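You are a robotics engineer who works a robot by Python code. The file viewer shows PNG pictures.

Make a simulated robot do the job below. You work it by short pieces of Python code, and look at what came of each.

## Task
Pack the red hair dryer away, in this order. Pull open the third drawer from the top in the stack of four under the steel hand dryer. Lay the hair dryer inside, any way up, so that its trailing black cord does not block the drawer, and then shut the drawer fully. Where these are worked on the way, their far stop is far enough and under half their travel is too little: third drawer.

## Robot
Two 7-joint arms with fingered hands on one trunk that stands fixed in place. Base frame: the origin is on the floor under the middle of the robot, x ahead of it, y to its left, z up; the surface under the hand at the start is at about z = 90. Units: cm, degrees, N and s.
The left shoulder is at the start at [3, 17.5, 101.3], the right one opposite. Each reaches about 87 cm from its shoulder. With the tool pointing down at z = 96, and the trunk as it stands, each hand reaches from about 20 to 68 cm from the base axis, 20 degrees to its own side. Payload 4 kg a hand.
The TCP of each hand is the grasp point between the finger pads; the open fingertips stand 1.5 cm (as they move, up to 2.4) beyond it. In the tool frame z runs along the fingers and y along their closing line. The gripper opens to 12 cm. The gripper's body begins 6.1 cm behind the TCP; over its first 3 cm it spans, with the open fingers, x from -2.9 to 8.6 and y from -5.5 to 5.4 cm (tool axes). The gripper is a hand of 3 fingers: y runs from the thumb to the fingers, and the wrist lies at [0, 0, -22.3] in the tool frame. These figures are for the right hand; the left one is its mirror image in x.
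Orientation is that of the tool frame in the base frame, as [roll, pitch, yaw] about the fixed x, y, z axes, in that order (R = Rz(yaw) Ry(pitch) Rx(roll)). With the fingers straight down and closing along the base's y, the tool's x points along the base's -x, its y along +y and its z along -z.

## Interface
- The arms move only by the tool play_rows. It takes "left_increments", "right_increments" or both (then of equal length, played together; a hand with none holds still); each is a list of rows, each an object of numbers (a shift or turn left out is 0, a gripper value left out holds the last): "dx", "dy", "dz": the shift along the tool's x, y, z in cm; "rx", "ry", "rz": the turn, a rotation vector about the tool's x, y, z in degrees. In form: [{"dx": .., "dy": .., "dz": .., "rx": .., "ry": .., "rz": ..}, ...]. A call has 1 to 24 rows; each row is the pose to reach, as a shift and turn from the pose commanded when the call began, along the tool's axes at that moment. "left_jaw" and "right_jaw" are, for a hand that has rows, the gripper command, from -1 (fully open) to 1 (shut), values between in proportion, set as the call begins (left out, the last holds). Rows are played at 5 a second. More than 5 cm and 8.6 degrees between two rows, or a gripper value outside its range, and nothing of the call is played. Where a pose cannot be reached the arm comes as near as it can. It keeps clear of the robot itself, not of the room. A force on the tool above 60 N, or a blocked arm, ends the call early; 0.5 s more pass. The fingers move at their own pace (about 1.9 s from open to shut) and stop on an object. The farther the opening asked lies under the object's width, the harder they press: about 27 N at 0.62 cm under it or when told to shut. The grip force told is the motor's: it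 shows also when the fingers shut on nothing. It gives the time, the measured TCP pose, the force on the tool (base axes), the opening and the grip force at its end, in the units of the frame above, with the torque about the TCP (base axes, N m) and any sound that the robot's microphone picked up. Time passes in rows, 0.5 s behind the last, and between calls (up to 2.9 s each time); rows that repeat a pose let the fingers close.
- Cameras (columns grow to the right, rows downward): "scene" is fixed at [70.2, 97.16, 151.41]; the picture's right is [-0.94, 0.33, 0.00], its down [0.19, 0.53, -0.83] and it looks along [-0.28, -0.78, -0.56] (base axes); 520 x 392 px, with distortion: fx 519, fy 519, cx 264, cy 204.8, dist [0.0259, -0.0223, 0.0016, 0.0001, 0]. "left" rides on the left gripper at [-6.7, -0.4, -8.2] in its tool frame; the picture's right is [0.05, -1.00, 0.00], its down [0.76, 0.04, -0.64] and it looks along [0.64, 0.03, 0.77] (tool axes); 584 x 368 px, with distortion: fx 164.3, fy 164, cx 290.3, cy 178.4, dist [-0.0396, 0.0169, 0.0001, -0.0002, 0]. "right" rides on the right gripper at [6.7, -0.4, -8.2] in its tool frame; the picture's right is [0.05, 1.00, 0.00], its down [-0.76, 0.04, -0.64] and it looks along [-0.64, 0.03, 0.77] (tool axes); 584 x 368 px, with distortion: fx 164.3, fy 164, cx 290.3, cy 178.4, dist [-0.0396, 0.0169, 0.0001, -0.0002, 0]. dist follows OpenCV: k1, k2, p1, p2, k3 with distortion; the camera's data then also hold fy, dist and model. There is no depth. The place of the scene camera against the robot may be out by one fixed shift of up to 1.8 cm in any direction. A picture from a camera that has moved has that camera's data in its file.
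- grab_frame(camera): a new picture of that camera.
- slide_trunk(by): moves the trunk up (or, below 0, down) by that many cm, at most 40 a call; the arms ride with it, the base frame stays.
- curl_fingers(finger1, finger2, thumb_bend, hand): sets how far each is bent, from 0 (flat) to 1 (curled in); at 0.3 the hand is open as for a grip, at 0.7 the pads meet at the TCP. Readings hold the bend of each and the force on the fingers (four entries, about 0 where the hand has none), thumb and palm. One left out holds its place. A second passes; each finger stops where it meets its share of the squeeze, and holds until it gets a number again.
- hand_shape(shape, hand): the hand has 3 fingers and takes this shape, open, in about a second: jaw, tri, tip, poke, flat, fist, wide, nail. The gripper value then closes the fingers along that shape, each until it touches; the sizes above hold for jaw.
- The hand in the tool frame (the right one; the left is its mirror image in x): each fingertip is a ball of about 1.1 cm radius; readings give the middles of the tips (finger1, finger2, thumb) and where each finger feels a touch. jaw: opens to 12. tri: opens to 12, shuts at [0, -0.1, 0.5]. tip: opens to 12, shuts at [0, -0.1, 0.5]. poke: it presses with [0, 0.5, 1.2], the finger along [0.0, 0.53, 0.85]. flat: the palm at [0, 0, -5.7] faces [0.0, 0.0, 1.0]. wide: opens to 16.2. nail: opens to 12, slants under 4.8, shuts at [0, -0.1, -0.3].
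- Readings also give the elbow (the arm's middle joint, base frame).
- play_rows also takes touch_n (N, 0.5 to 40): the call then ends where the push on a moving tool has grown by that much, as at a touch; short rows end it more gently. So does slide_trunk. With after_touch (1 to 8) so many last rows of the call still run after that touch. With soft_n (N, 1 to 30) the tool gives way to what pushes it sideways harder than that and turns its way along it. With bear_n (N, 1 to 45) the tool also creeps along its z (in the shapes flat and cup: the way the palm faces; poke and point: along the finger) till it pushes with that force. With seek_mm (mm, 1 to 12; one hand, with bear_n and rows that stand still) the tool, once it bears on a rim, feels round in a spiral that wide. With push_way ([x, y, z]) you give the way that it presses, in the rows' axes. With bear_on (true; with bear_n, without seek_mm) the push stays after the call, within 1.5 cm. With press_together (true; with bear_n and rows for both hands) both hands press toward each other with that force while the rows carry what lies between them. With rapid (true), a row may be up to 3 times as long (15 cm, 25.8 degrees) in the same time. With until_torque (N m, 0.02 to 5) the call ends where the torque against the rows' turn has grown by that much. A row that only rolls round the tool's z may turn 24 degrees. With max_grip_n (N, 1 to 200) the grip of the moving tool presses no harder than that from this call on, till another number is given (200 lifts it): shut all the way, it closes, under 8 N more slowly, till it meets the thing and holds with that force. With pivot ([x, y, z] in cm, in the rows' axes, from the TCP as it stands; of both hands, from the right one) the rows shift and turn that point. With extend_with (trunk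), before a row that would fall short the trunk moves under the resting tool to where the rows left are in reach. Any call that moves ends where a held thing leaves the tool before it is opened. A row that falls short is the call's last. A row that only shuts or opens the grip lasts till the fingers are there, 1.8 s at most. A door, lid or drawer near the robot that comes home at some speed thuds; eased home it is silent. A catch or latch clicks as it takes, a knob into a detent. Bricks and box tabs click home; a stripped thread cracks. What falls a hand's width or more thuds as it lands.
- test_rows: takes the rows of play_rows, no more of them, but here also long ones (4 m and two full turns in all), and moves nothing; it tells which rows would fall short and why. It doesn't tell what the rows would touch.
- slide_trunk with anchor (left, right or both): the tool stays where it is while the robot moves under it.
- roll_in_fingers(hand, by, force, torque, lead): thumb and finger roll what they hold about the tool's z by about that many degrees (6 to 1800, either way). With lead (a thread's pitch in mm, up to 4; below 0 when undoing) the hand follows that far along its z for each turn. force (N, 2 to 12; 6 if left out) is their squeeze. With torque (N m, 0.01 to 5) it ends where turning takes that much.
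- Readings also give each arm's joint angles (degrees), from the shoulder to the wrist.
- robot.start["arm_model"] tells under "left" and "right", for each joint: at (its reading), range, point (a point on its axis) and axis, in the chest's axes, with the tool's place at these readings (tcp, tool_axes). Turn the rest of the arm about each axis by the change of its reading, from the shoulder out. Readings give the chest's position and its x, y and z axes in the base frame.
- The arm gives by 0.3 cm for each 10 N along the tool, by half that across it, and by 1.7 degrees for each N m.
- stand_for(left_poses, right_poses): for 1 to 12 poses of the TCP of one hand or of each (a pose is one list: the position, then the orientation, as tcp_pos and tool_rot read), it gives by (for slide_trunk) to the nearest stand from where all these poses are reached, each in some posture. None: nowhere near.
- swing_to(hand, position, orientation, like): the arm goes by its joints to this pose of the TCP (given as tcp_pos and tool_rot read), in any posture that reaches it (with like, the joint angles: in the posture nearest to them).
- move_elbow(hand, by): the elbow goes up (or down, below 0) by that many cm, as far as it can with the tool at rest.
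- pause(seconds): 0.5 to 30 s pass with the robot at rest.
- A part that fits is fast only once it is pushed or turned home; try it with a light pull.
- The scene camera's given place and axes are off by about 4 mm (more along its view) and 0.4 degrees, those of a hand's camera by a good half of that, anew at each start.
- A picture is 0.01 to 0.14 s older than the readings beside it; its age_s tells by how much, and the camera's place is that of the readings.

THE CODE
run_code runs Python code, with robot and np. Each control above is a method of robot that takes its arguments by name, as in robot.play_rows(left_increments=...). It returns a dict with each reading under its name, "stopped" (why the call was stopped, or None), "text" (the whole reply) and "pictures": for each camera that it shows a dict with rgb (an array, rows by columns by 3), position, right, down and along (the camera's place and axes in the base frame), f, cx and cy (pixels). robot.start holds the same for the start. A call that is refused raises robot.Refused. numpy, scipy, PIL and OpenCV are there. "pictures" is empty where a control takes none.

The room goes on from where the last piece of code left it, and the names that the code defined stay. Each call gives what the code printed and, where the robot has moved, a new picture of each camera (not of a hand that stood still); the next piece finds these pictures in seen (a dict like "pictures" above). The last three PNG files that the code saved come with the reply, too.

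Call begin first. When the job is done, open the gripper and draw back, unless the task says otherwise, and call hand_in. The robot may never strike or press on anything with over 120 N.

Request:
begin()

```text
The code runs in /workdir/runs/start0.
clock: 0.0
left_tcp_pos: [48.2, 31.82, 114.59]
left_tool_rot: [-180.0, 0.0, 179.9]
left_wrist_force: [-0.7, -0.3, 0.3]
left_moment: [-0.03, 0.03, 0.0]
left_width: 12.02
left_grasp_force: 0.0
left_shape: jaw
left_bend: [0.3, 0.3, 0.3]
left_finger forces: [0.0, 0.1, 0.0, 0.0, 0.0, 0.1]
left_fingertips: [[-1.52, 7.17, 0.51], [1.5, 7.1, 0.49], [0.02, -7.21, 0.26]]
left_joint angles: [-5.1, 21.7, -10.8, 58.9, -16.1, 97.6, 82.6]
left_elbow: [18.7, 27.02, 129.34]
right_tcp_pos: [48.24, -18.46, 113.76]
right_tool_rot: [179.9, 0.0, -179.9]
right_wrist_force: [0.6, -0.2, 0.9]
right_moment: [0.02, 0.02, -0.01]
right_width: 12.0
right_grasp_force: 0.2
right_shape: jaw
right_bend: [0.3, 0.3, 0.3]
right_finger forces: [0.0, 0.0, 0.2, 0.0, 0.0, 0.1]
right_fingertips: [[1.46, 7.02, 0.48], [-1.59, 7.06, 0.44], [0.04, -7.18, 0.38]]
right_joint angles: [-6.1, 22.2, 11.5, 68.6, -23.6, 95.3, -74.1]
right_elbow: [18.74, -25.38, 129.81]
trunk travel left (down, up): [-7.5, 46.5]
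chest position: [0.11, -0.04, 101.28]
chest axes: [[1.0, 0.0002, -0.0004], [-0.0002, 1.0, 0.0], [0.0004, 0.0, 1.0]]
at 0 s; pictures: scene, right, left
```

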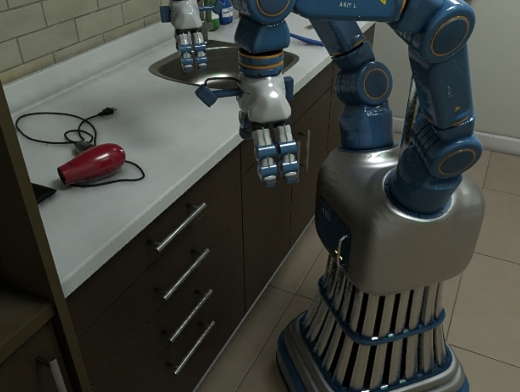

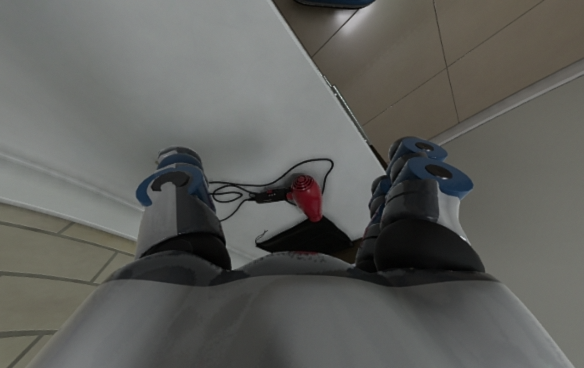

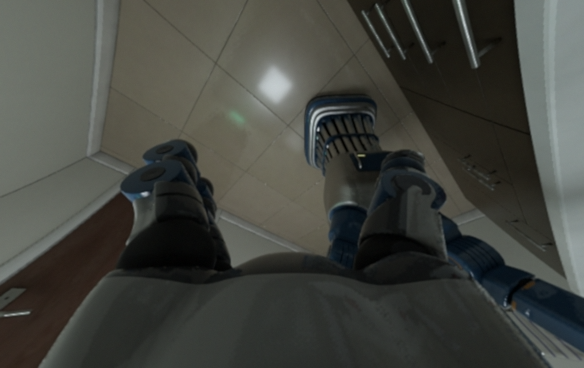

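```python
import cv2, json
from PIL import Image
from scipy.spatial.transform import Rotation as Rot
S=robot.start
for k,v in S.items():
    if k not in('pictures','text'): print(k, v)
for c,p in S['pictures'].items():
    print(c,{k:v for k,v in p.items() if k!='rgb'})
def big(p,name,s=3,box=None,gain=1.0):
    im=p['rgb']
    if box: im=im[box[1]:box[3],box[0]:box[2]]
    im=cv2.resize(im,None,fx=s,fy=s,interpolation=cv2.INTER_CUBIC)
    im=(255*(im/255.)**(1/gain)).astype(np.uint8)
    Image.fromarray(im).save(name)
for c in ['scene','right','left']: big(S['pictures'][c],c+'0.png',3,gain=1.5)
```

```text
stopped None
clock 0.0
left_tcp_pos [48.2, 31.82, 114.59]
left_tool_rot [-180.0, 0.0, 179.9]
left_wrist_force [-0.7, -0.3, 0.3]
left_moment [-0.03, 0.03, 0.0]
left_width 12.02
left_grasp_force 0.0
left_shape jaw
left_bend [0.3, 0.3, 0.3]
left_finger forces [0.0, 0.1, 0.0, 0.0, 0.0, 0.1]
left_fingertips [[-1.52, 7.17, 0.51], [1.5, 7.1, 0.49], [0.02, -7.21, 0.26]]
left_joint angles [-5.1, 21.7, -10.8, 58.9, -16.1, 97.6, 82.6]
left_elbow [18.7, 27.02, 129.34]
right_tcp_pos [48.24, -18.46, 113.76]
right_tool_rot [179.9, 0.0, -179.9]
right_wrist_force [0.6, -0.2, 0.9]
right_moment [0.02, 0.02, -0.01]
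right_width 12.0
right_grasp_force 0.2
right_shape jaw
right_bend [0.3, 0.3, 0.3]
right_finger forces [0.0, 0.0, 0.2, 0.0, 0.0, 0.1]
right_fingertips [[1.46, 7.02, 0.48], [-1.59, 7.06, 0.44], [0.04, -7.18, 0.38]]
right_joint angles [-6.1, 22.2, 11.5, 68.6, -23.6, 95.3, -74.1]
right_elbow [18.74, -25.38, 129.81]
trunk travel left (down, up) [-7.5, 46.5]
chest position [0.11, -0.04, 101.28]
chest axes [[1.0, 0.0002, -0.0004], [-0.0002, 1.0, 0.0], [0.0004, 0.0, 1.0]]
arm_model {'left': {'at': [-5.08, 21.73, -10.85, 58.88, -16.13, 97.65, 82.6], 'range': [[-129.0, 129.0], [-84.0, 118.0], [-147.0, 147.0], [2.0, 147.0], [-164.0, 164.0], [-115.0, 115.0], [-172.0, 172.0]], 'point': [[2.97, 12.01, -15.01], [2.96, 17.5, 0.02], [6.64, 20.37, 8.85], [18.56, 26.99, 28.08], [27.63, 29.17, 32.82], [48.16, 31.84, 35.61], [48.16, 31.84, 28.61]], 'axis': [[-0.0004, 0.3429, 0.9394], [0.0887, 0.9357, -0.3415], [-0.3684, -0.2877, -0.884], [-0.0871, 0.9574, -0.2753], [-0.9828, -0.1278, -0.1334], [-0.1289, 0.9917, 0.0], [-0.0004, -0.0001, 1.0]], 'slides': [False, False, False, False, False, False, False], 'tcp': [48.17, 31.84, 13.35], 'tool_axes': [[-1.0, -0.0002, -0.0004], [-0.0002, 1.0, 0.0001], [0.0004, 0.0001, -1.0]]}, 'right': {'at': [-6.07, 22.16, 11.48, 68.59, -23.59, 95.33, -74.1], 'range': [[-129.0, 129.0], [-84.0, 118.0], [-147.0, 147.0], [2.0, 147.0], [-164.0, 164.0], [-115.0, 115.0], [-172.0, 172.0]], 'point': [[2.97, -12.02, -15.01], [2.96, -17.5, 0.02], [6.7, -20.3, 8.84], [18.61, -25.37, 28.55], [28.12, -24.16, 32.75], [48.12, -18.46, 34.71], [48.12, -18.47, 27.71]], 'axis': [[0.0004, 0.3429, -0.9394], [-0.1059, 0.9341, 0.341], [0.3747, -0.2801, 0.8838], [-0.2871, 0.8714, 0.3979], [0.9575, 0.2728, 0.0936], [-0.2739, 0.9618, -0.0006], [0.0008, -0.0004, -1.0]], 'slides': [False, False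, False, False, False, False, False], 'tcp': [48.14, -18.47, 12.45], 'tool_axes': [[-1.0, 0.0001, -0.0008], [0.0001, 1.0, -0.0004], [0.0008, -0.0004, -1.0]]}}
scene {'position': array([ 70.2 ,  97.16, 151.41]), 'right': array([-0.9431,  0.3324,  0.    ]), 'down': array([ 0.1865,  0.5292, -0.8277]), 'along': array([-0.2752, -0.7807, -0.5611]), 'f': 519.0, 'cx': 264.0, 'cy': 204.8, 'fy': 519.0, 'dist': array([ 0.0259, -0.0223,  0.0016,  0.0001,  0.    ]), 'model': 'radial', 'age_s': 0.106}
right {'position': array([ 41.53, -18.71, 122.14]), 'right': array([-0.0553,  0.9984,  0.    ]), 'down': array([0.7647, 0.0424, 0.643 ]), 'along': array([ 0.6421,  0.0356, -0.7659]), 'f': 164.3, 'cx': 290.3, 'cy': 178.4, 'fy': 164.0, 'dist': array([-0.0396,  0.0169,  0.0001, -0.0002,  0.    ]), 'model': 'radial', 'age_s': 0.101}
left {'position': array([ 54.96,  31.62, 122.96]), 'right': array([-0.0543, -0.9986, -0.0013]), 'down': array([-0.7635,  0.0406,  0.6446]), 'along': array([-0.6435,  0.036 , -0.7645]), 'f': 164.3, 'cx': 290.3, 'cy': 178.4, 'fy': 164.0, 'dist': array([-0.0396,  0.0169,  0.0001, -0.0002,  0.    ]), 'model': 'radial', 'age_s': 0.116}
at 0 s; pictures: scene0.png, right0.png, left0.png
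```

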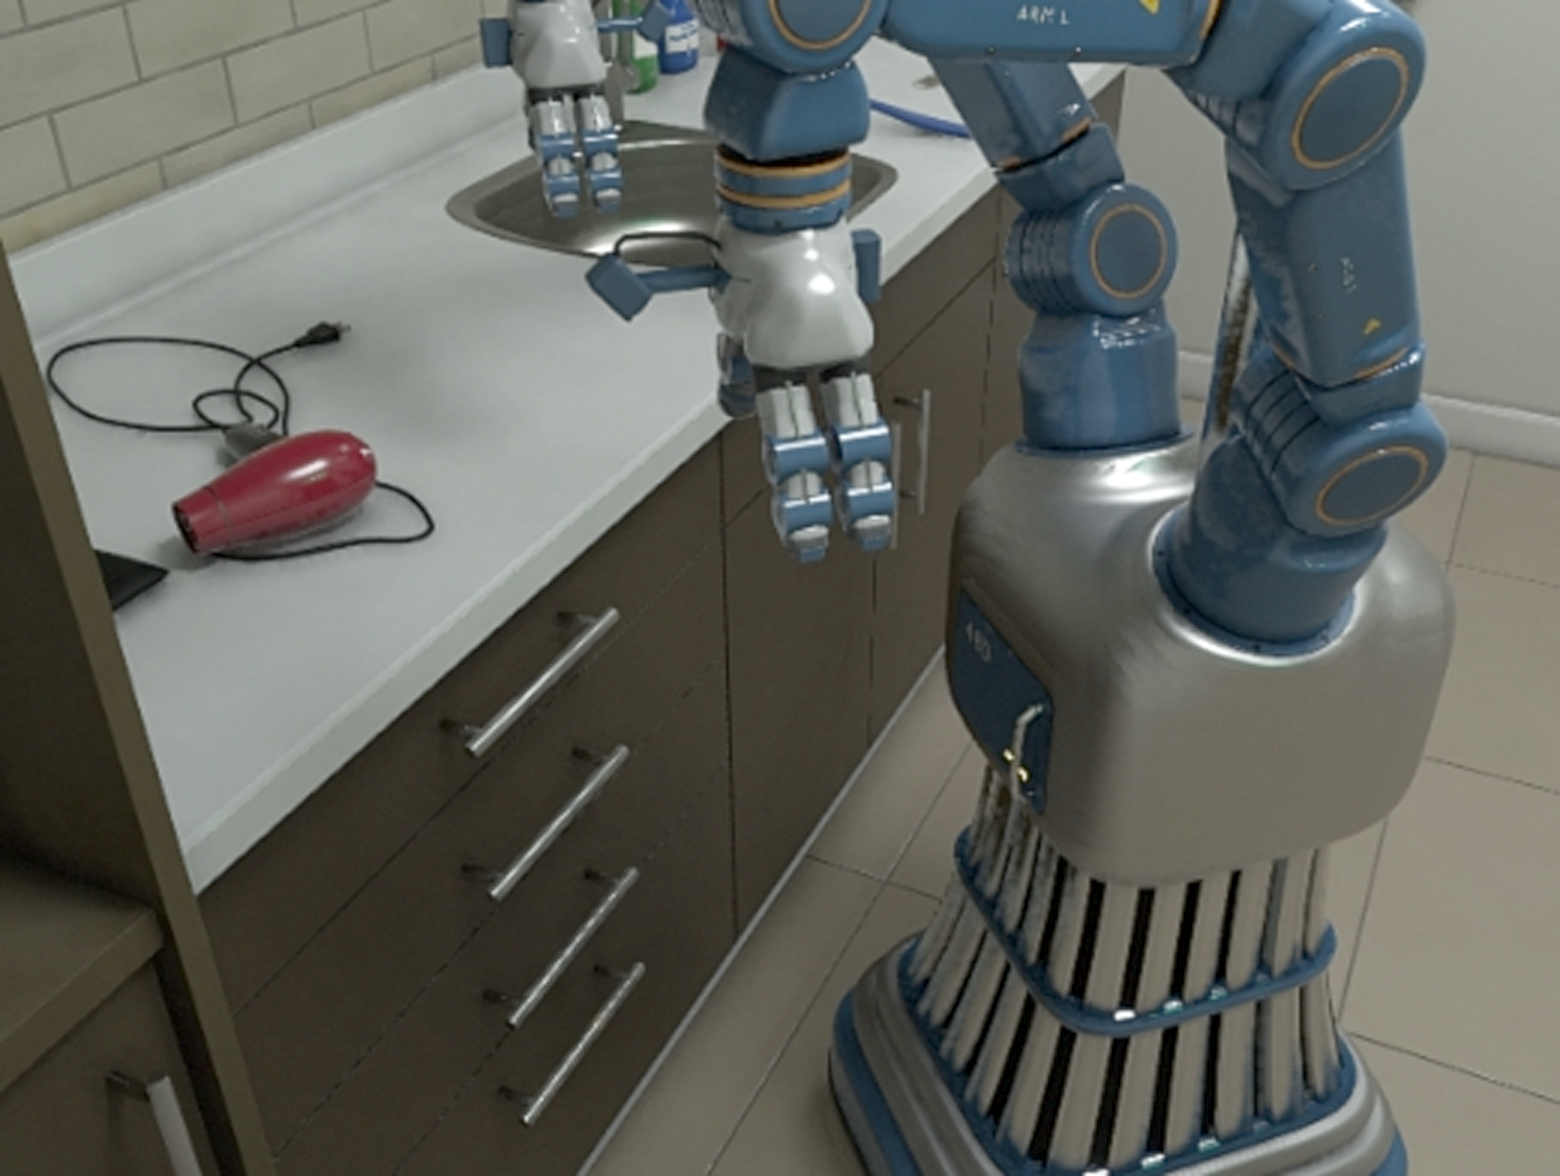

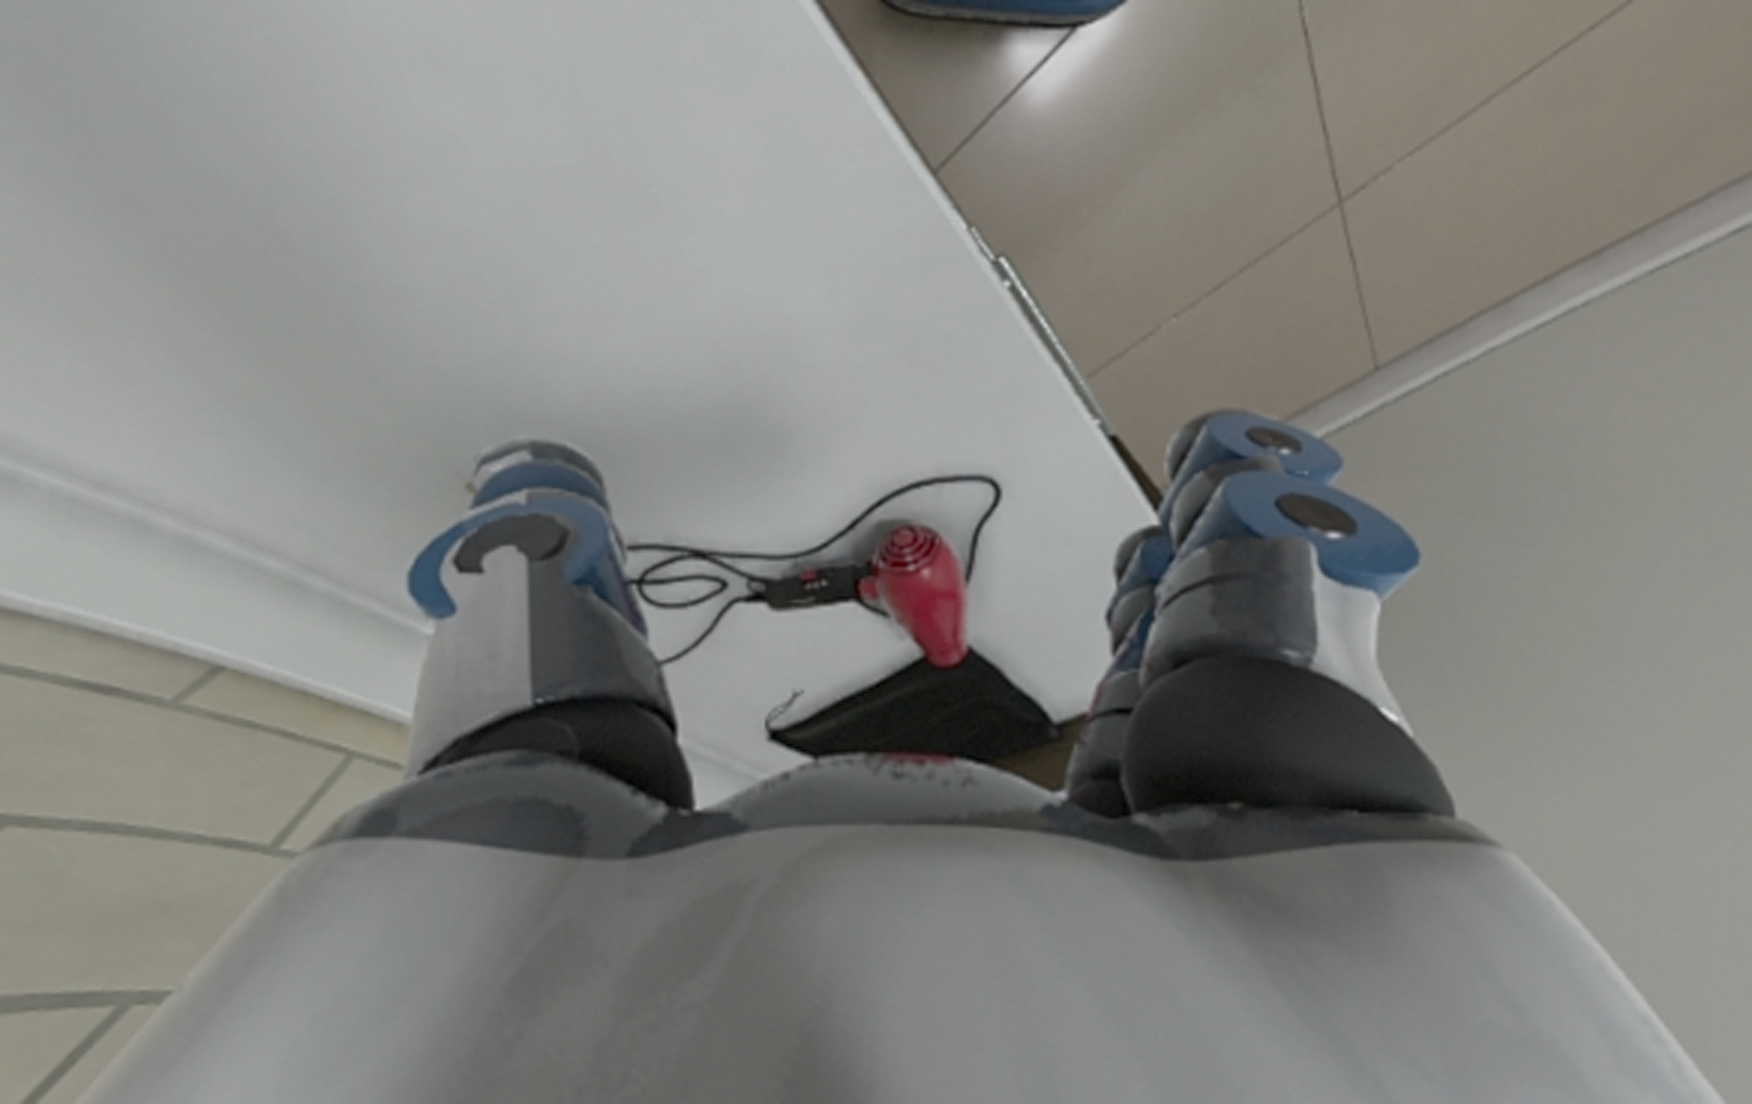

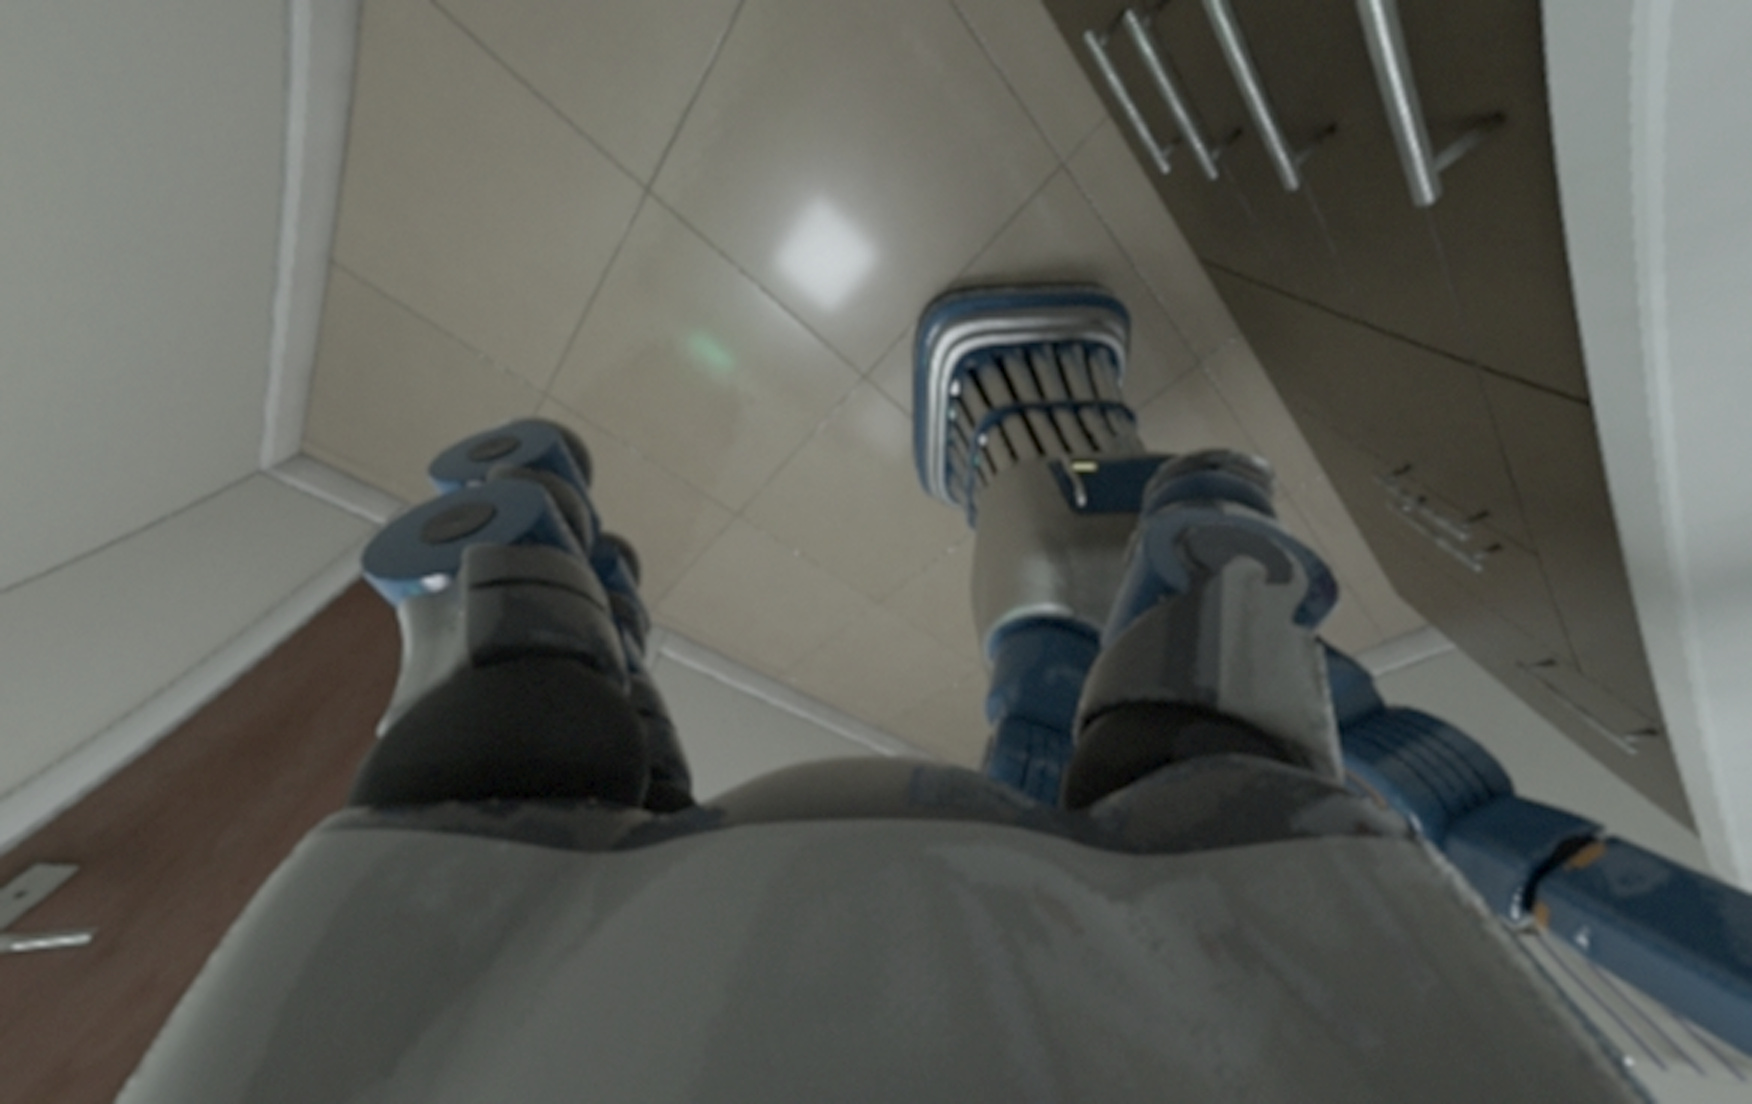

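```python
def KD(p): return np.array([[p['f'],0,p['cx']],[0,p['fy'],p['cy']],[0,0,1.]]), np.array(p['dist'],float)
def ray(p,u,v,s=1,off=(0,0)):
    u=(u+.5)/s-.5+off[0]; v=(v+.5)/s-.5+off[1]
    K,D=KD(p)
    x,y=cv2.undistortPointsIter(np.array([[[u,v]]],float),K,D,None,None,(3,100,1e-9))[0,0]
    d=x*np.array(p['right'])+y*np.array(p['down'])+np.array(p['along'])
    return np.array(p['position'],float), d/np.linalg.norm(d)
def onz(r,z): o,d=r; return o+d*(z-o[2])/d[2]
def tri(*rs):
    A=np.zeros((3,3));b=np.zeros(3)
    for o,d in rs:
        M=np.eye(3)-np.outer(d,d);A+=M;b+=M@o
    x=np.linalg.solve(A,b)
    return x,[round(float(np.linalg.norm((np.eye(3)-np.outer(d,d))@(x-o))),2) for o,d in rs]
def proj(p,X):
    X=np.atleast_2d(X).astype(float)-p['position']
    c=np.stack([X@p['right'],X@p['down'],X@p['along']],1)
    K,D=KD(p)
    return cv2.projectPoints(c,np.zeros(3),np.zeros(3),K,D)[0][:,0]
np.set_printoptions(precision=2,suppress=True,linewidth=160)
P0=S['pictures'];sc,ri,le=P0['scene'],P0['right'],P0['left']
for a,b in [((613,612),(1428,200)),((623,749),(1292,186)),((632,872),(1213,177)),((640,966),(1166,171))]:
    print('handle near end',tri(ray(sc,*a,3),ray(le,*b,3)))
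for a,b in [((514,1022),(1130,12)),((527,1121),(1091,35))]:
    print('handle far end',tri(ray(sc,*a,3),ray(le,*b,3)))
for a,b in [((563,617),(1500,119)),((577,753),(1332,129)),((589,875),(1238,132))]:
    print('foot',tri(ray(sc,*a,3),ray(le,*b,3)))
print('edge scene',[onz(ray(sc,*a,3),90) for a in [(185,865),(450,640),(715,400),(990,180)]])
print('edge right',[onz(ray(ri,*a,3),90) for a in [(812,0),(960,220),(1110,440)]])
print('nozzle',tri(ray(sc,186,527,3),ray(ri,945,655,3)))
print('cord loop',tri(ray(sc,432,530,3),ray(ri,995,484,3)))
print('bag corner',tri(ray(sc,168,572,3),ray(ri,958,645,3)))
for a in [(322,333),(50,372),(195,405),(130,340),(287,400),(240,440),(432,530),(220,556)]: print(a,onz(ray(sc,*a,3),90.5))
```

```text
handle near end (array([ 48.42, -10.47,  78.05]), [0.08, 0.08])
handle near end (array([48.52, -9.84, 63.76]), [0.0, 0.0])
handle near end (array([ 48.39, -10.38,  48.38]), [0.07, 0.07])
handle near end (array([ 48.3 , -10.51,  35.57]), [0.07, 0.07])
handle far end (array([62.75,  4.32, 48.93]), [0.26, 0.26])
handle far end (array([62.68,  3.43, 34.91]), [0.14, 0.14])
foot (array([ 52.48, -12.56,  77.19]), [0.25, 0.25])
foot (array([ 52.49, -11.89,  62.84]), [0.19, 0.19])
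foot (array([ 52.43, -11.75,  48.07]), [0.1, 0.1])
edge scene [array([80.94, 24.  , 90.  ]), array([63.27,  6.72, 90.  ]), array([ 35.3 , -22.56,  90.  ]), array([-12.92, -67.91,  90.  ])]
edge right [array([ 37.1 , -21.65,  90.  ]), array([ 45.14, -13.58,  90.  ]), array([58.23, -0.19, 90.  ])]
nozzle (array([79.57, -9.51, 93.39]), [0.35, 0.35])
cord loop (array([62.31, -7.97, 90.31]), [0.07, 0.07])
bag corner (array([81.3 , -7.67, 90.92]), [0.27, 0.27])
(322, 333) [ 66.6  -47.57  90.5 ]
(50, 372) [ 90.47 -46.84  90.5 ]
(195, 405) [ 78.43 -35.59  90.5 ]
(130, 340) [ 83.7  -51.84  90.5 ]
(287, 400) [ 70.85 -33.96  90.5 ]
(240, 440) [ 75.13 -27.54  90.5 ]
(432, 530) [62.28 -7.58 90.5 ]
(220, 556) [77.53 -9.02 90.5 ]
at 0 s; pictures: none, as the robot has not moved
```

```python
U=np.array([1,1,0])/2**.5; N=np.array([-1,1,0])/2**.5; Z=np.array([0,0,1.])
F=np.stack([U,N,Z],1)
def tof(X): return np.asarray(X)@F
def frf(x): return np.asarray(x)@F.T
def onn(r,n): o,d=r; return o+d*(n-o@N)/(d@N)
for a in [(720,430),(729,700),(737,930),(198,895),(232,1015),(440,822),(340,1090),(560,850),(500,760),(722,523)]:
    print(a,tof(onn(ray(sc,*a,3),-45.3)))
for a in [(1205,260),(1590,405),(1460,310),(1335,255),(1260,250)]:
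    print('L',a,tof(onn(ray(le,*a,3),-45.3)))
for X in [[48.39,-10.38,48.38],[62.75,4.32,48.93],[52.43,-11.75,48.07],[79.57,-9.51,93.39],[62.3,-8,90],[66.6,-47.6,90],[90.5,-46.8,90],[75,-27.5,90],[81.3,-7.7,90]]: print(X,tof(X))
print('base',[onz(ray(le,*a,3),4) for a in [(925,300),(1125,300),(915,480),(1030,283)]])
print('light',tri(ray(sc,1012,757,3),ray(le,1084,466,3)))
print('floor wall',[tof(onz(ray(le,*a,3),0)) for a in [(358,0),(303,455),(660,650),(1380,680)]])
print('tall unit', tof(onz(ray(sc,190,870,3),90)), tof(onz(ray(ri,1115,440,3),90)),tof(onz(ray(ri,1060,725,3),90)))
big(sc,'a.png',8,(0,90,170,220),1.5)
big(ri,'b.png',8,(190,140,370,270),1.5)
```

```text
(720, 430) [  0.2  -45.3   81.95]
(729, 700) [ -0.04 -45.3   49.12]
(737, 930) [ -0.41 -45.3   13.99]
(198, 895) [ 70.17 -45.3   82.  ]
(232, 1015) [ 70.23 -45.3   71.12]
(440, 822) [ 47.59 -45.3   69.89]
(340, 1090) [ 63.07 -45.3   55.55]
(560, 850) [ 32.76 -45.3   54.59]
(500, 760) [ 39.42 -45.3   70.04]
(722, 523) [  0.36 -45.3   71.61]
L (1205, 260) [  0.18 -45.3   16.45]
L (1590, 405) [ -0.02 -45.3   81.37]
L (1460, 310) [  8.5  -45.3   71.56]
L (1335, 255) [ 11.96 -45.3   56.47]
L (1260, 250) [  8.54 -45.3   39.49]
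[48.39, -10.38, 48.38] [ 26.88 -41.56  48.38]
[62.75, 4.32, 48.93] [ 47.43 -41.32  48.93]
[52.43, -11.75, 48.07] [ 28.77 -45.38  48.07]
[79.57, -9.51, 93.39] [ 49.54 -62.99  93.39]
[62.3, -8, 90] [ 38.4  -49.71  90.  ]
[66.6, -47.6, 90] [ 13.44 -80.75  90.  ]
[90.5, -46.8, 90] [ 30.9  -97.09  90.  ]
[75, -27.5, 90] [ 33.59 -72.48  90.  ]
[81.3, -7.7, 90] [ 52.04 -62.93  90.  ]
base [array([24.08, 21.43,  4.  ]), array([ 21.99, -24.03,   4.  ]), array([-24.64,  23.67,   4.  ]), array([26.53, -1.84,  4.  ])]
light (array([17.54,  4.61, 65.51]), [0.08, 0.08])
floor wall [array([137.17,  30.15,   0.  ]), array([136.67, 148.8 ,  -0.  ]), array([ 15.92, 164.36,   0.  ]), array([-232.48,  -28.19,    0.  ])]
tall unit [ 74.39 -39.72  90.  ] [ 41.29 -41.04  90.  ] [ 75.72 -63.72  90.  ]
at 0 s; pictures: a.png, b.png
```

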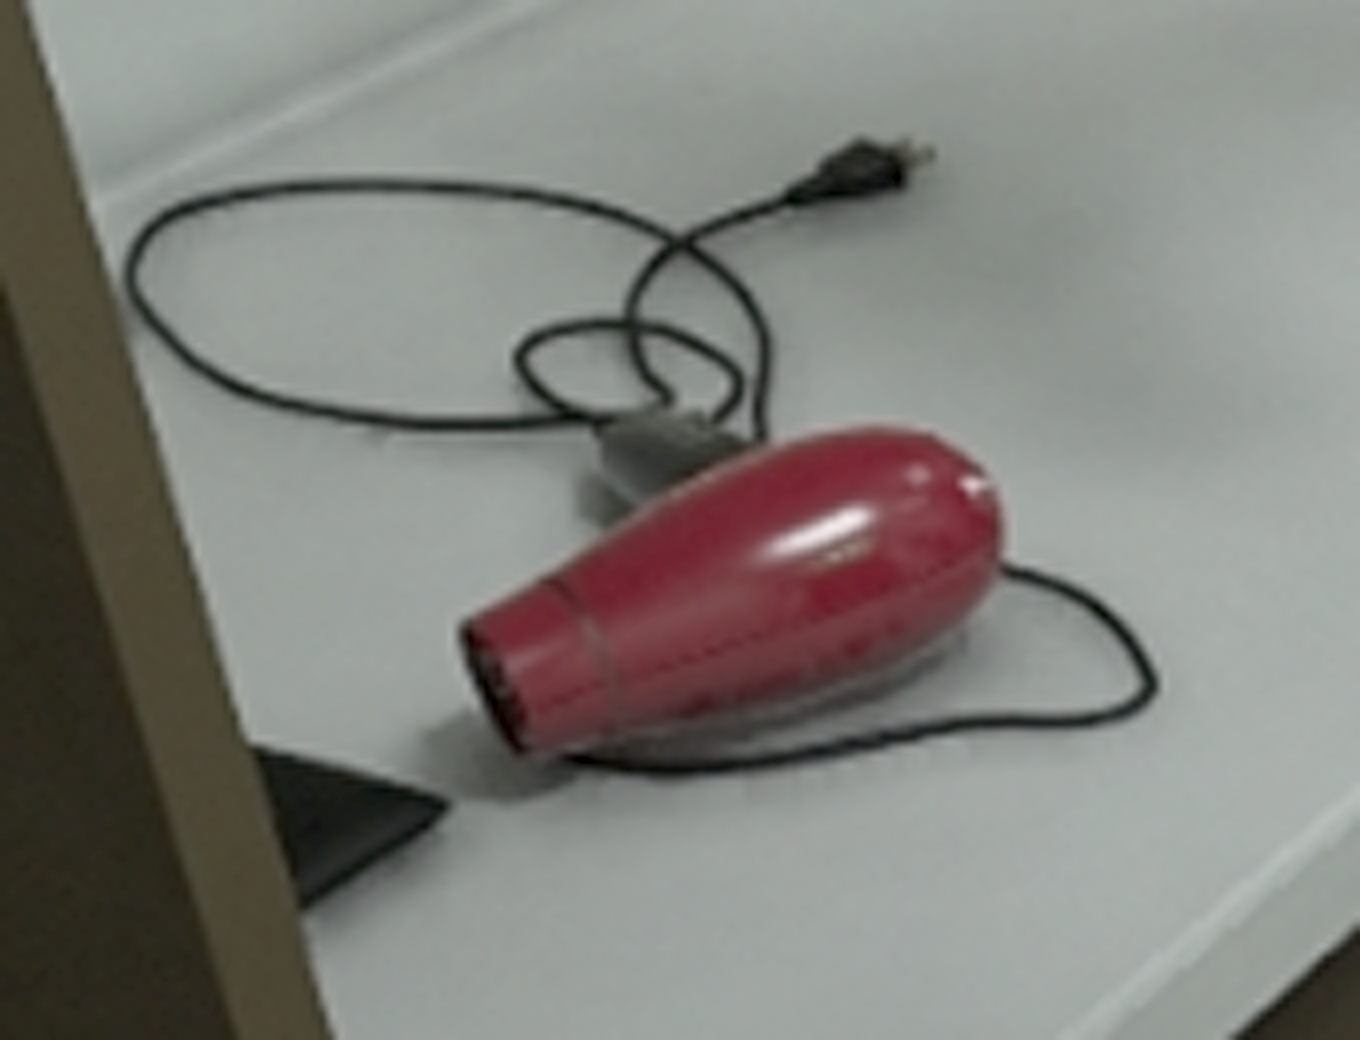

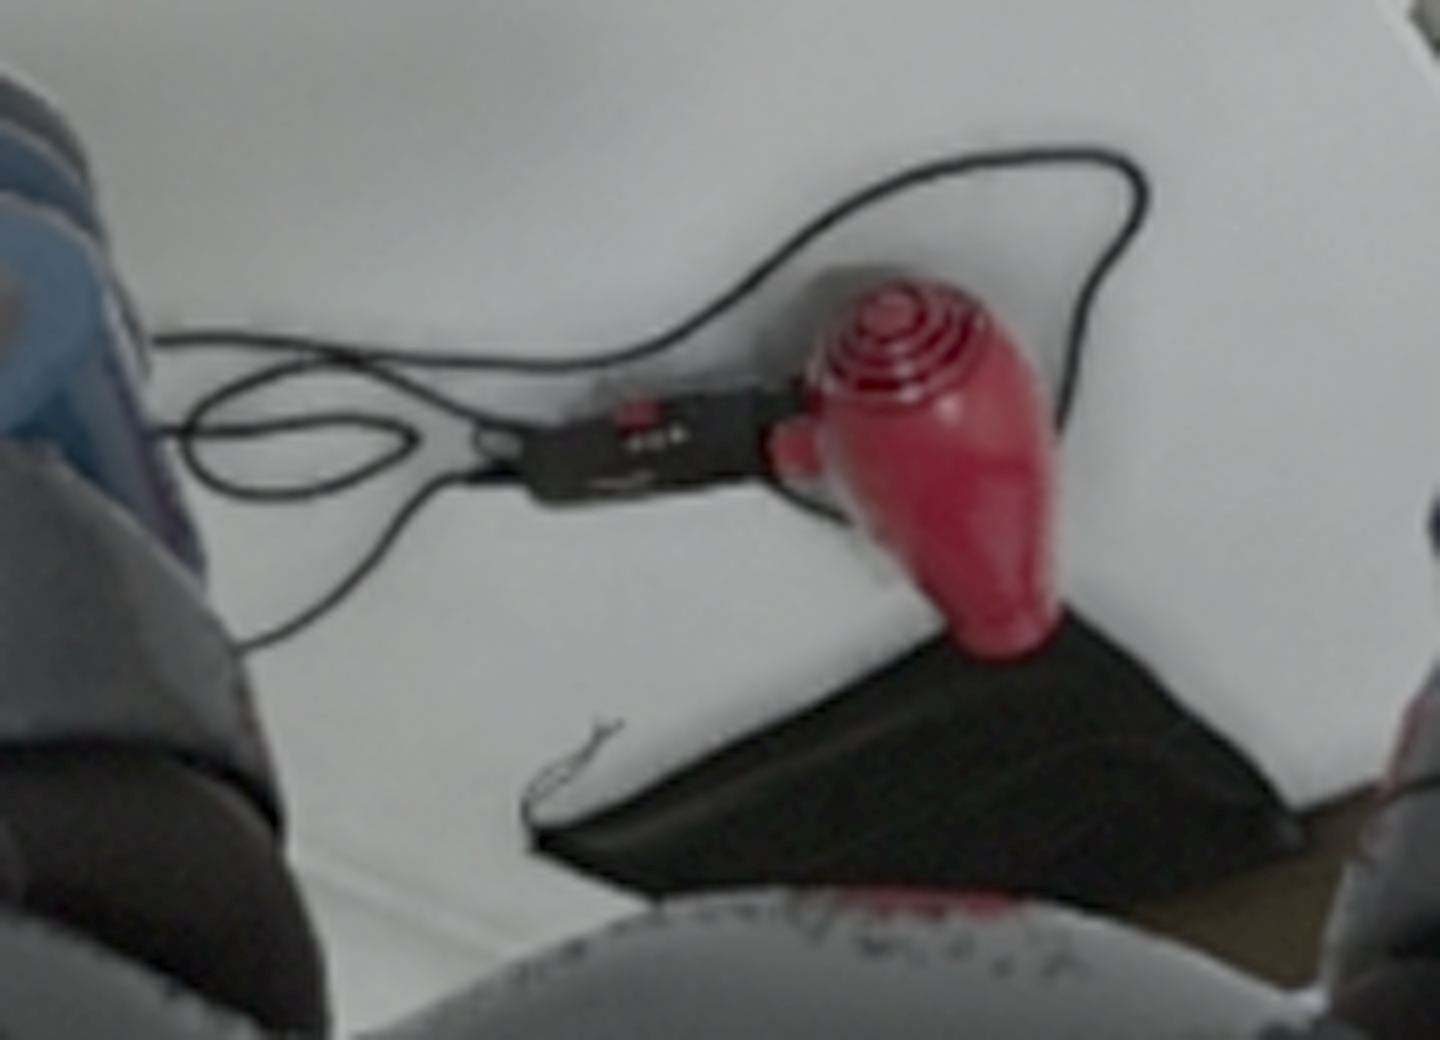

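```python
last=dict(S)
def RM(rpy): return Rot.from_euler('xyz',rpy,degrees=True).as_matrix()
def RPY(R): return Rot.from_matrix(R).as_euler('xyz',degrees=True).round(2).tolist()
def pose(h): return np.array(last[h+'_tcp_pos'],float), RM(last[h+'_tool_rot'])
def upd(r,show=True,hs=('left','right')):
    global last
    last={**last,**r}
    if show:
        print('stopped:',r.get('stopped'),'| t',r.get('clock'),'| chest z',last['chest position'][2])
        for h in hs:
            print(' ',h,'unz',tof(last[h+'_tcp_pos']),'xyz',last[h+'_tcp_pos'],'rot',last[h+'_tool_rot'],'F(unz)',tof(last[h+'_wrist_force']),'w',last[h+'_width'],'g',last[h+'_grasp_force'],'elb',tof(last[h+'_elbow']))
        for k in r:
            if 'sound' in k or 'hear' in k: print(k,r[k])
    return r
def mkR(z,y):
    z=np.array(z,float);z/=np.linalg.norm(z);y=np.array(y,float);y-=z*(y@z);y/=np.linalg.norm(y)
    return np.stack([np.cross(y,z),y,z],1)
def interp(p0,R0,p1,R1,n):
    rv=Rot.from_matrix(R0.T@R1).as_rotvec()
    return [(p0+(p1-p0)*t,R0@Rot.from_rotvec(rv*t).as_matrix()) for t in np.arange(1,n+1)/n]
def nsteps(p0,R0,p1,R1,step,ang):
    return max(1,int(np.ceil(max(np.linalg.norm(p1-p0)/step,np.degrees(Rot.from_matrix(R0.T@R1).magnitude())/ang))))
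def torows(p0,R0,pl):
    out=[]
    for p,R in pl:
        d=R0.T@(p-p0);rv=np.degrees(Rot.from_matrix(R0.T@R).as_rotvec())
        out.append(dict(zip(['dx','dy','dz','rx','ry','rz'],[float(x) for x in [*d,*rv]])))
    return out
def plan(h,wps,step=3,ang=6):
    p,R=pose(h);pl=[]
    for p1,R1 in wps:
        p1=p if p1 is None else np.array(p1,float);R1=R if R1 is None else R1
        pl+=interp(p,R,p1,R1,nsteps(p,R,p1,R1,step,ang));p,R=p1,R1
    return pl
def test(h,wps,step=10,ang=20):
    pl=plan(h,wps,step,ang);r=robot.test_rows(**{h+'_increments':torows(*pose(h),pl)});print(r['text']);return r
def go(h,wps,step=3,ang=6,jaw=None,hold=0,show=True,full=False,**kw):
    pl=plan(h,wps,step,ang);pl+=[pl[-1]]*hold
    while pl:
        c,pl=pl[:24],pl[24:]
        a={h+'_increments':torows(*pose(h),c)}
        if jaw is not None:a[h+'_jaw']=jaw
        r=robot.play_rows(**a,**kw);upd(r,show,(h,))
        if full: print(r['text'])
        err=np.linalg.norm(pose(h)[0]-c[-1][0])
        if r['stopped'] or err>1.5:
            print('ENDED, err',round(err,2)); 
            if not full: print(r['text'][:600])
            break
    return r
def Rz(a): return Rot.from_euler('z',a,degrees=True).as_matrix()
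def Rax(ax,a): return Rot.from_rotvec(np.array(ax,float)/np.linalg.norm(ax)*np.radians(a)).as_matrix()
Rl=mkR(-N*np.sin(np.radians(60))-Z*np.cos(np.radians(60)),U)
r=test('right',[([52,-20,118],Rl)])
print(r.keys())
```

```text
every row is in reach
right fingertips at the last pose, as now bent (base frame): [[56.7, -14.8, 116.4], [57.7, -15.9, 119.0], [47.0, -25.3, 117.8]]
dict_keys(['stopped', 'text', 'every row is in reach', 'right fingertips at the last pose, as now bent (base frame)', 'pictures'])
at 0 s; pictures: scene
```

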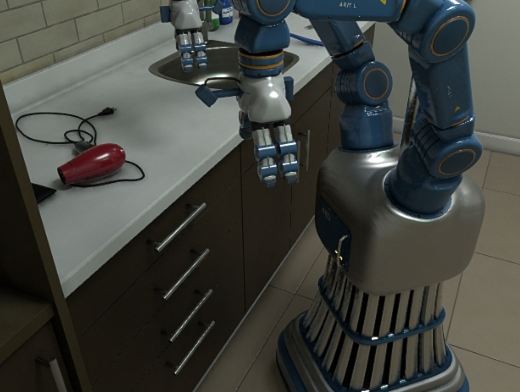

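```python
r=go('right',[([52,-20,118],Rl)],full=True)
p=r['pictures']['right'];Pw=p
Image.fromarray(cv2.resize(p['rgb'][::-1,::-1],None,fx=2.5,fy=2.5,interpolation=cv2.INTER_CUBIC)).save('a.png')
```

```text
stopped: None | t 3.1 | chest z 101.28
  right unz [ 22.61 -50.97 118.05] xyz [52.03, -20.05, 118.05] rot [-180.0, 60.2, 134.9] F(unz) [-0.14  0.42 -0.6 ] w 12.0 g 0.1 elb [ -7.41 -26.06 132.65]
clock: 3.1
left_tcp_pos: [48.2, 31.85, 114.61]
left_tool_rot: [-180.0, 0.0, 179.9]
left_wrist_force: [0.4, 0.7, -0.2]
left_moment: [0.01, -0.01, -0.01]
left_width: 12.02
left_grasp_force: 0.1
left_shape: jaw
left_bend: [0.3, 0.3, 0.3]
left_finger forces: [0.1, 0.1, 0.1, 0.0, 0.0, 0.1]
left_fingertips: [[-1.52, 7.17, 0.51], [1.5, 7.1, 0.49], [0.02, -7.21, 0.26]]
left_joint angles: [-5.0, 21.8, -10.9, 58.8, -16.1, 97.7, 82.5]
left_elbow: [18.7, 27.02, 129.34]
right_tcp_pos: [52.03, -20.05, 118.05]
right_tool_rot: [-180.0, 60.2, 134.9]
right_wrist_force: [-0.4, 0.2, -0.6]
right_moment: [0.0, -0.01, 0.03]
right_width: 12.0
right_grasp_force: 0.1
right_shape: jaw
right_bend: [0.3, 0.3, 0.3]
right_finger forces: [0.1, 0.0, 0.0, 0.0, 0.1, 0.1]
right_fingertips: [[1.46, 7.02, 0.48], [-1.59, 7.06, 0.44], [0.04, -7.18, 0.38]]
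right_joint angles: [-24.4, 13.3, 6.0, 100.9, -81.0, 76.5, 7.2]
right_elbow: [13.19, -23.67, 132.65]
right joints allow a turn about the tool's z of: [160.0, -180.0]
trunk travel left (down, up): [-7.5, 46.5]
chest position: [0.1, -0.04, 101.28]
chest axes: [[1.0, 0.0002, -0.0003], [-0.0002, 1.0, 0.0], [0.0003, 0.0, 1.0]]
Traceback (most recent call last):
  File "code5", line 3, in <module>
    p=r['pictures']['right'];Pw=p
      ~~~~~~~~~~~~~^^^^^^^^^
KeyError: 'right'
at 3 s; pictures: scene, right
```

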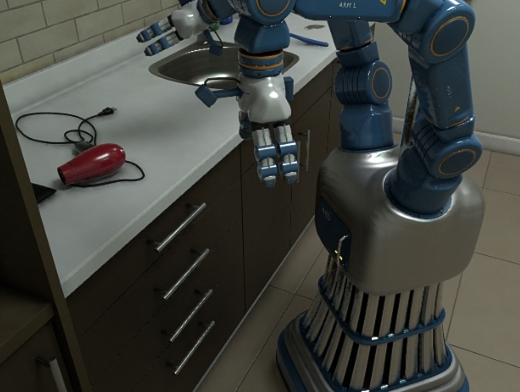

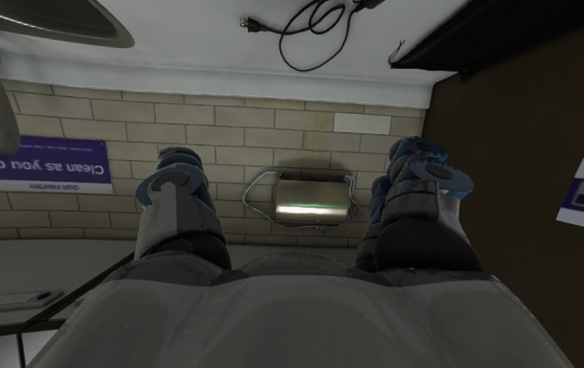

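```python
Pw=seen['right']
print('wall foot',[tof(onz(ray(Pw,*a),90)) for a in [(100,63),(300,80),(430,88)]])
print('hand dryer',[tof(onn(ray(Pw,*a),-105)) for a in [(277,175),(352,177),(277,222),(345,225)]])
print('tall', tof(onn(ray(Pw,428,115),-105)),tof(onn(ray(Pw,418,150),-105)))
def grab(c):
    r=robot.grab_frame(camera=c); return r['pictures'][c]
Rv=mkR(-N*np.sin(np.radians(20))-Z*np.cos(np.radians(20)),U)
r=go('right',[(frf([33,-66,118]),Rv)])
P1=grab('right')
def flip(p,name,s=3,gain=1.3):
    im=cv2.resize(p['rgb'][::-1,::-1],None,fx=s,fy=s,interpolation=cv2.INTER_CUBIC)
    Image.fromarray((255*(im/255.)**(1/gain)).astype(np.uint8)).save(name)
big(P1,'a.png',3,gain=1.3)
```

```text
wall foot [array([ -42.97, -104.08,   90.  ]), array([  26.59, -108.08,   90.  ]), array([  77.61, -107.1 ,   90.  ])]
hand dryer [array([  19.21, -105.  ,  126.74]), array([  49.49, -105.  ,  126.27]), array([  19.84, -105.  ,  146.73]), array([  48.88, -105.  ,  147.17])]
tall [  76.98 -105.    100.54] [  75.39 -105.    114.11]
stopped: None | t 5.1 | chest z 101.29
  right unz [ 29.93 -61.48 117.88] xyz [64.64, -22.31, 117.88] rot [-180.0, 31.2, 135.0] F(unz) [ 0.35 -0.07 -0.1 ] w 12.0 g 0.1 elb [ 10.13 -32.95 120.43]
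ENDED, err 5.46
clock: 5.1
left_tcp_pos: [48.18, 31.83, 114.64]
left_tool_rot: [-180.0, 0.0, 179.9]
left_wrist_force: [1.2, -0.1, 0.3]
left_moment: [-0.02, 0.0, -0.01]
left_width: 12.02
left_grasp_force: 0.1
left_shape: jaw
left_bend: [0.3, 0.3, 0.3]
left_finger forces: [0.0, 0.1, 0.0, 0.0, 0.1, 0.0]
left_fingertips: [[-1.52, 7.17, 0.51], [1.5, 7.1, 0.49], [0.02, -7.21, 0.26]]
left_joint angles: [-5.1, 21.8, -10.9, 58.8, -16.1, 97.7, 82.5]
left_elbow: [18.7, 27.02, 129.34]
right_tcp_pos: [64.64, -22.31, 117.88]
right_tool_rot: [-180.0, 31.2, 135.0]
right_wrist_force: [0.3, 0.2, -0.1]
right_moment: [0.0, -0.01
at 5 s; pictures: scene, right, a.png
```

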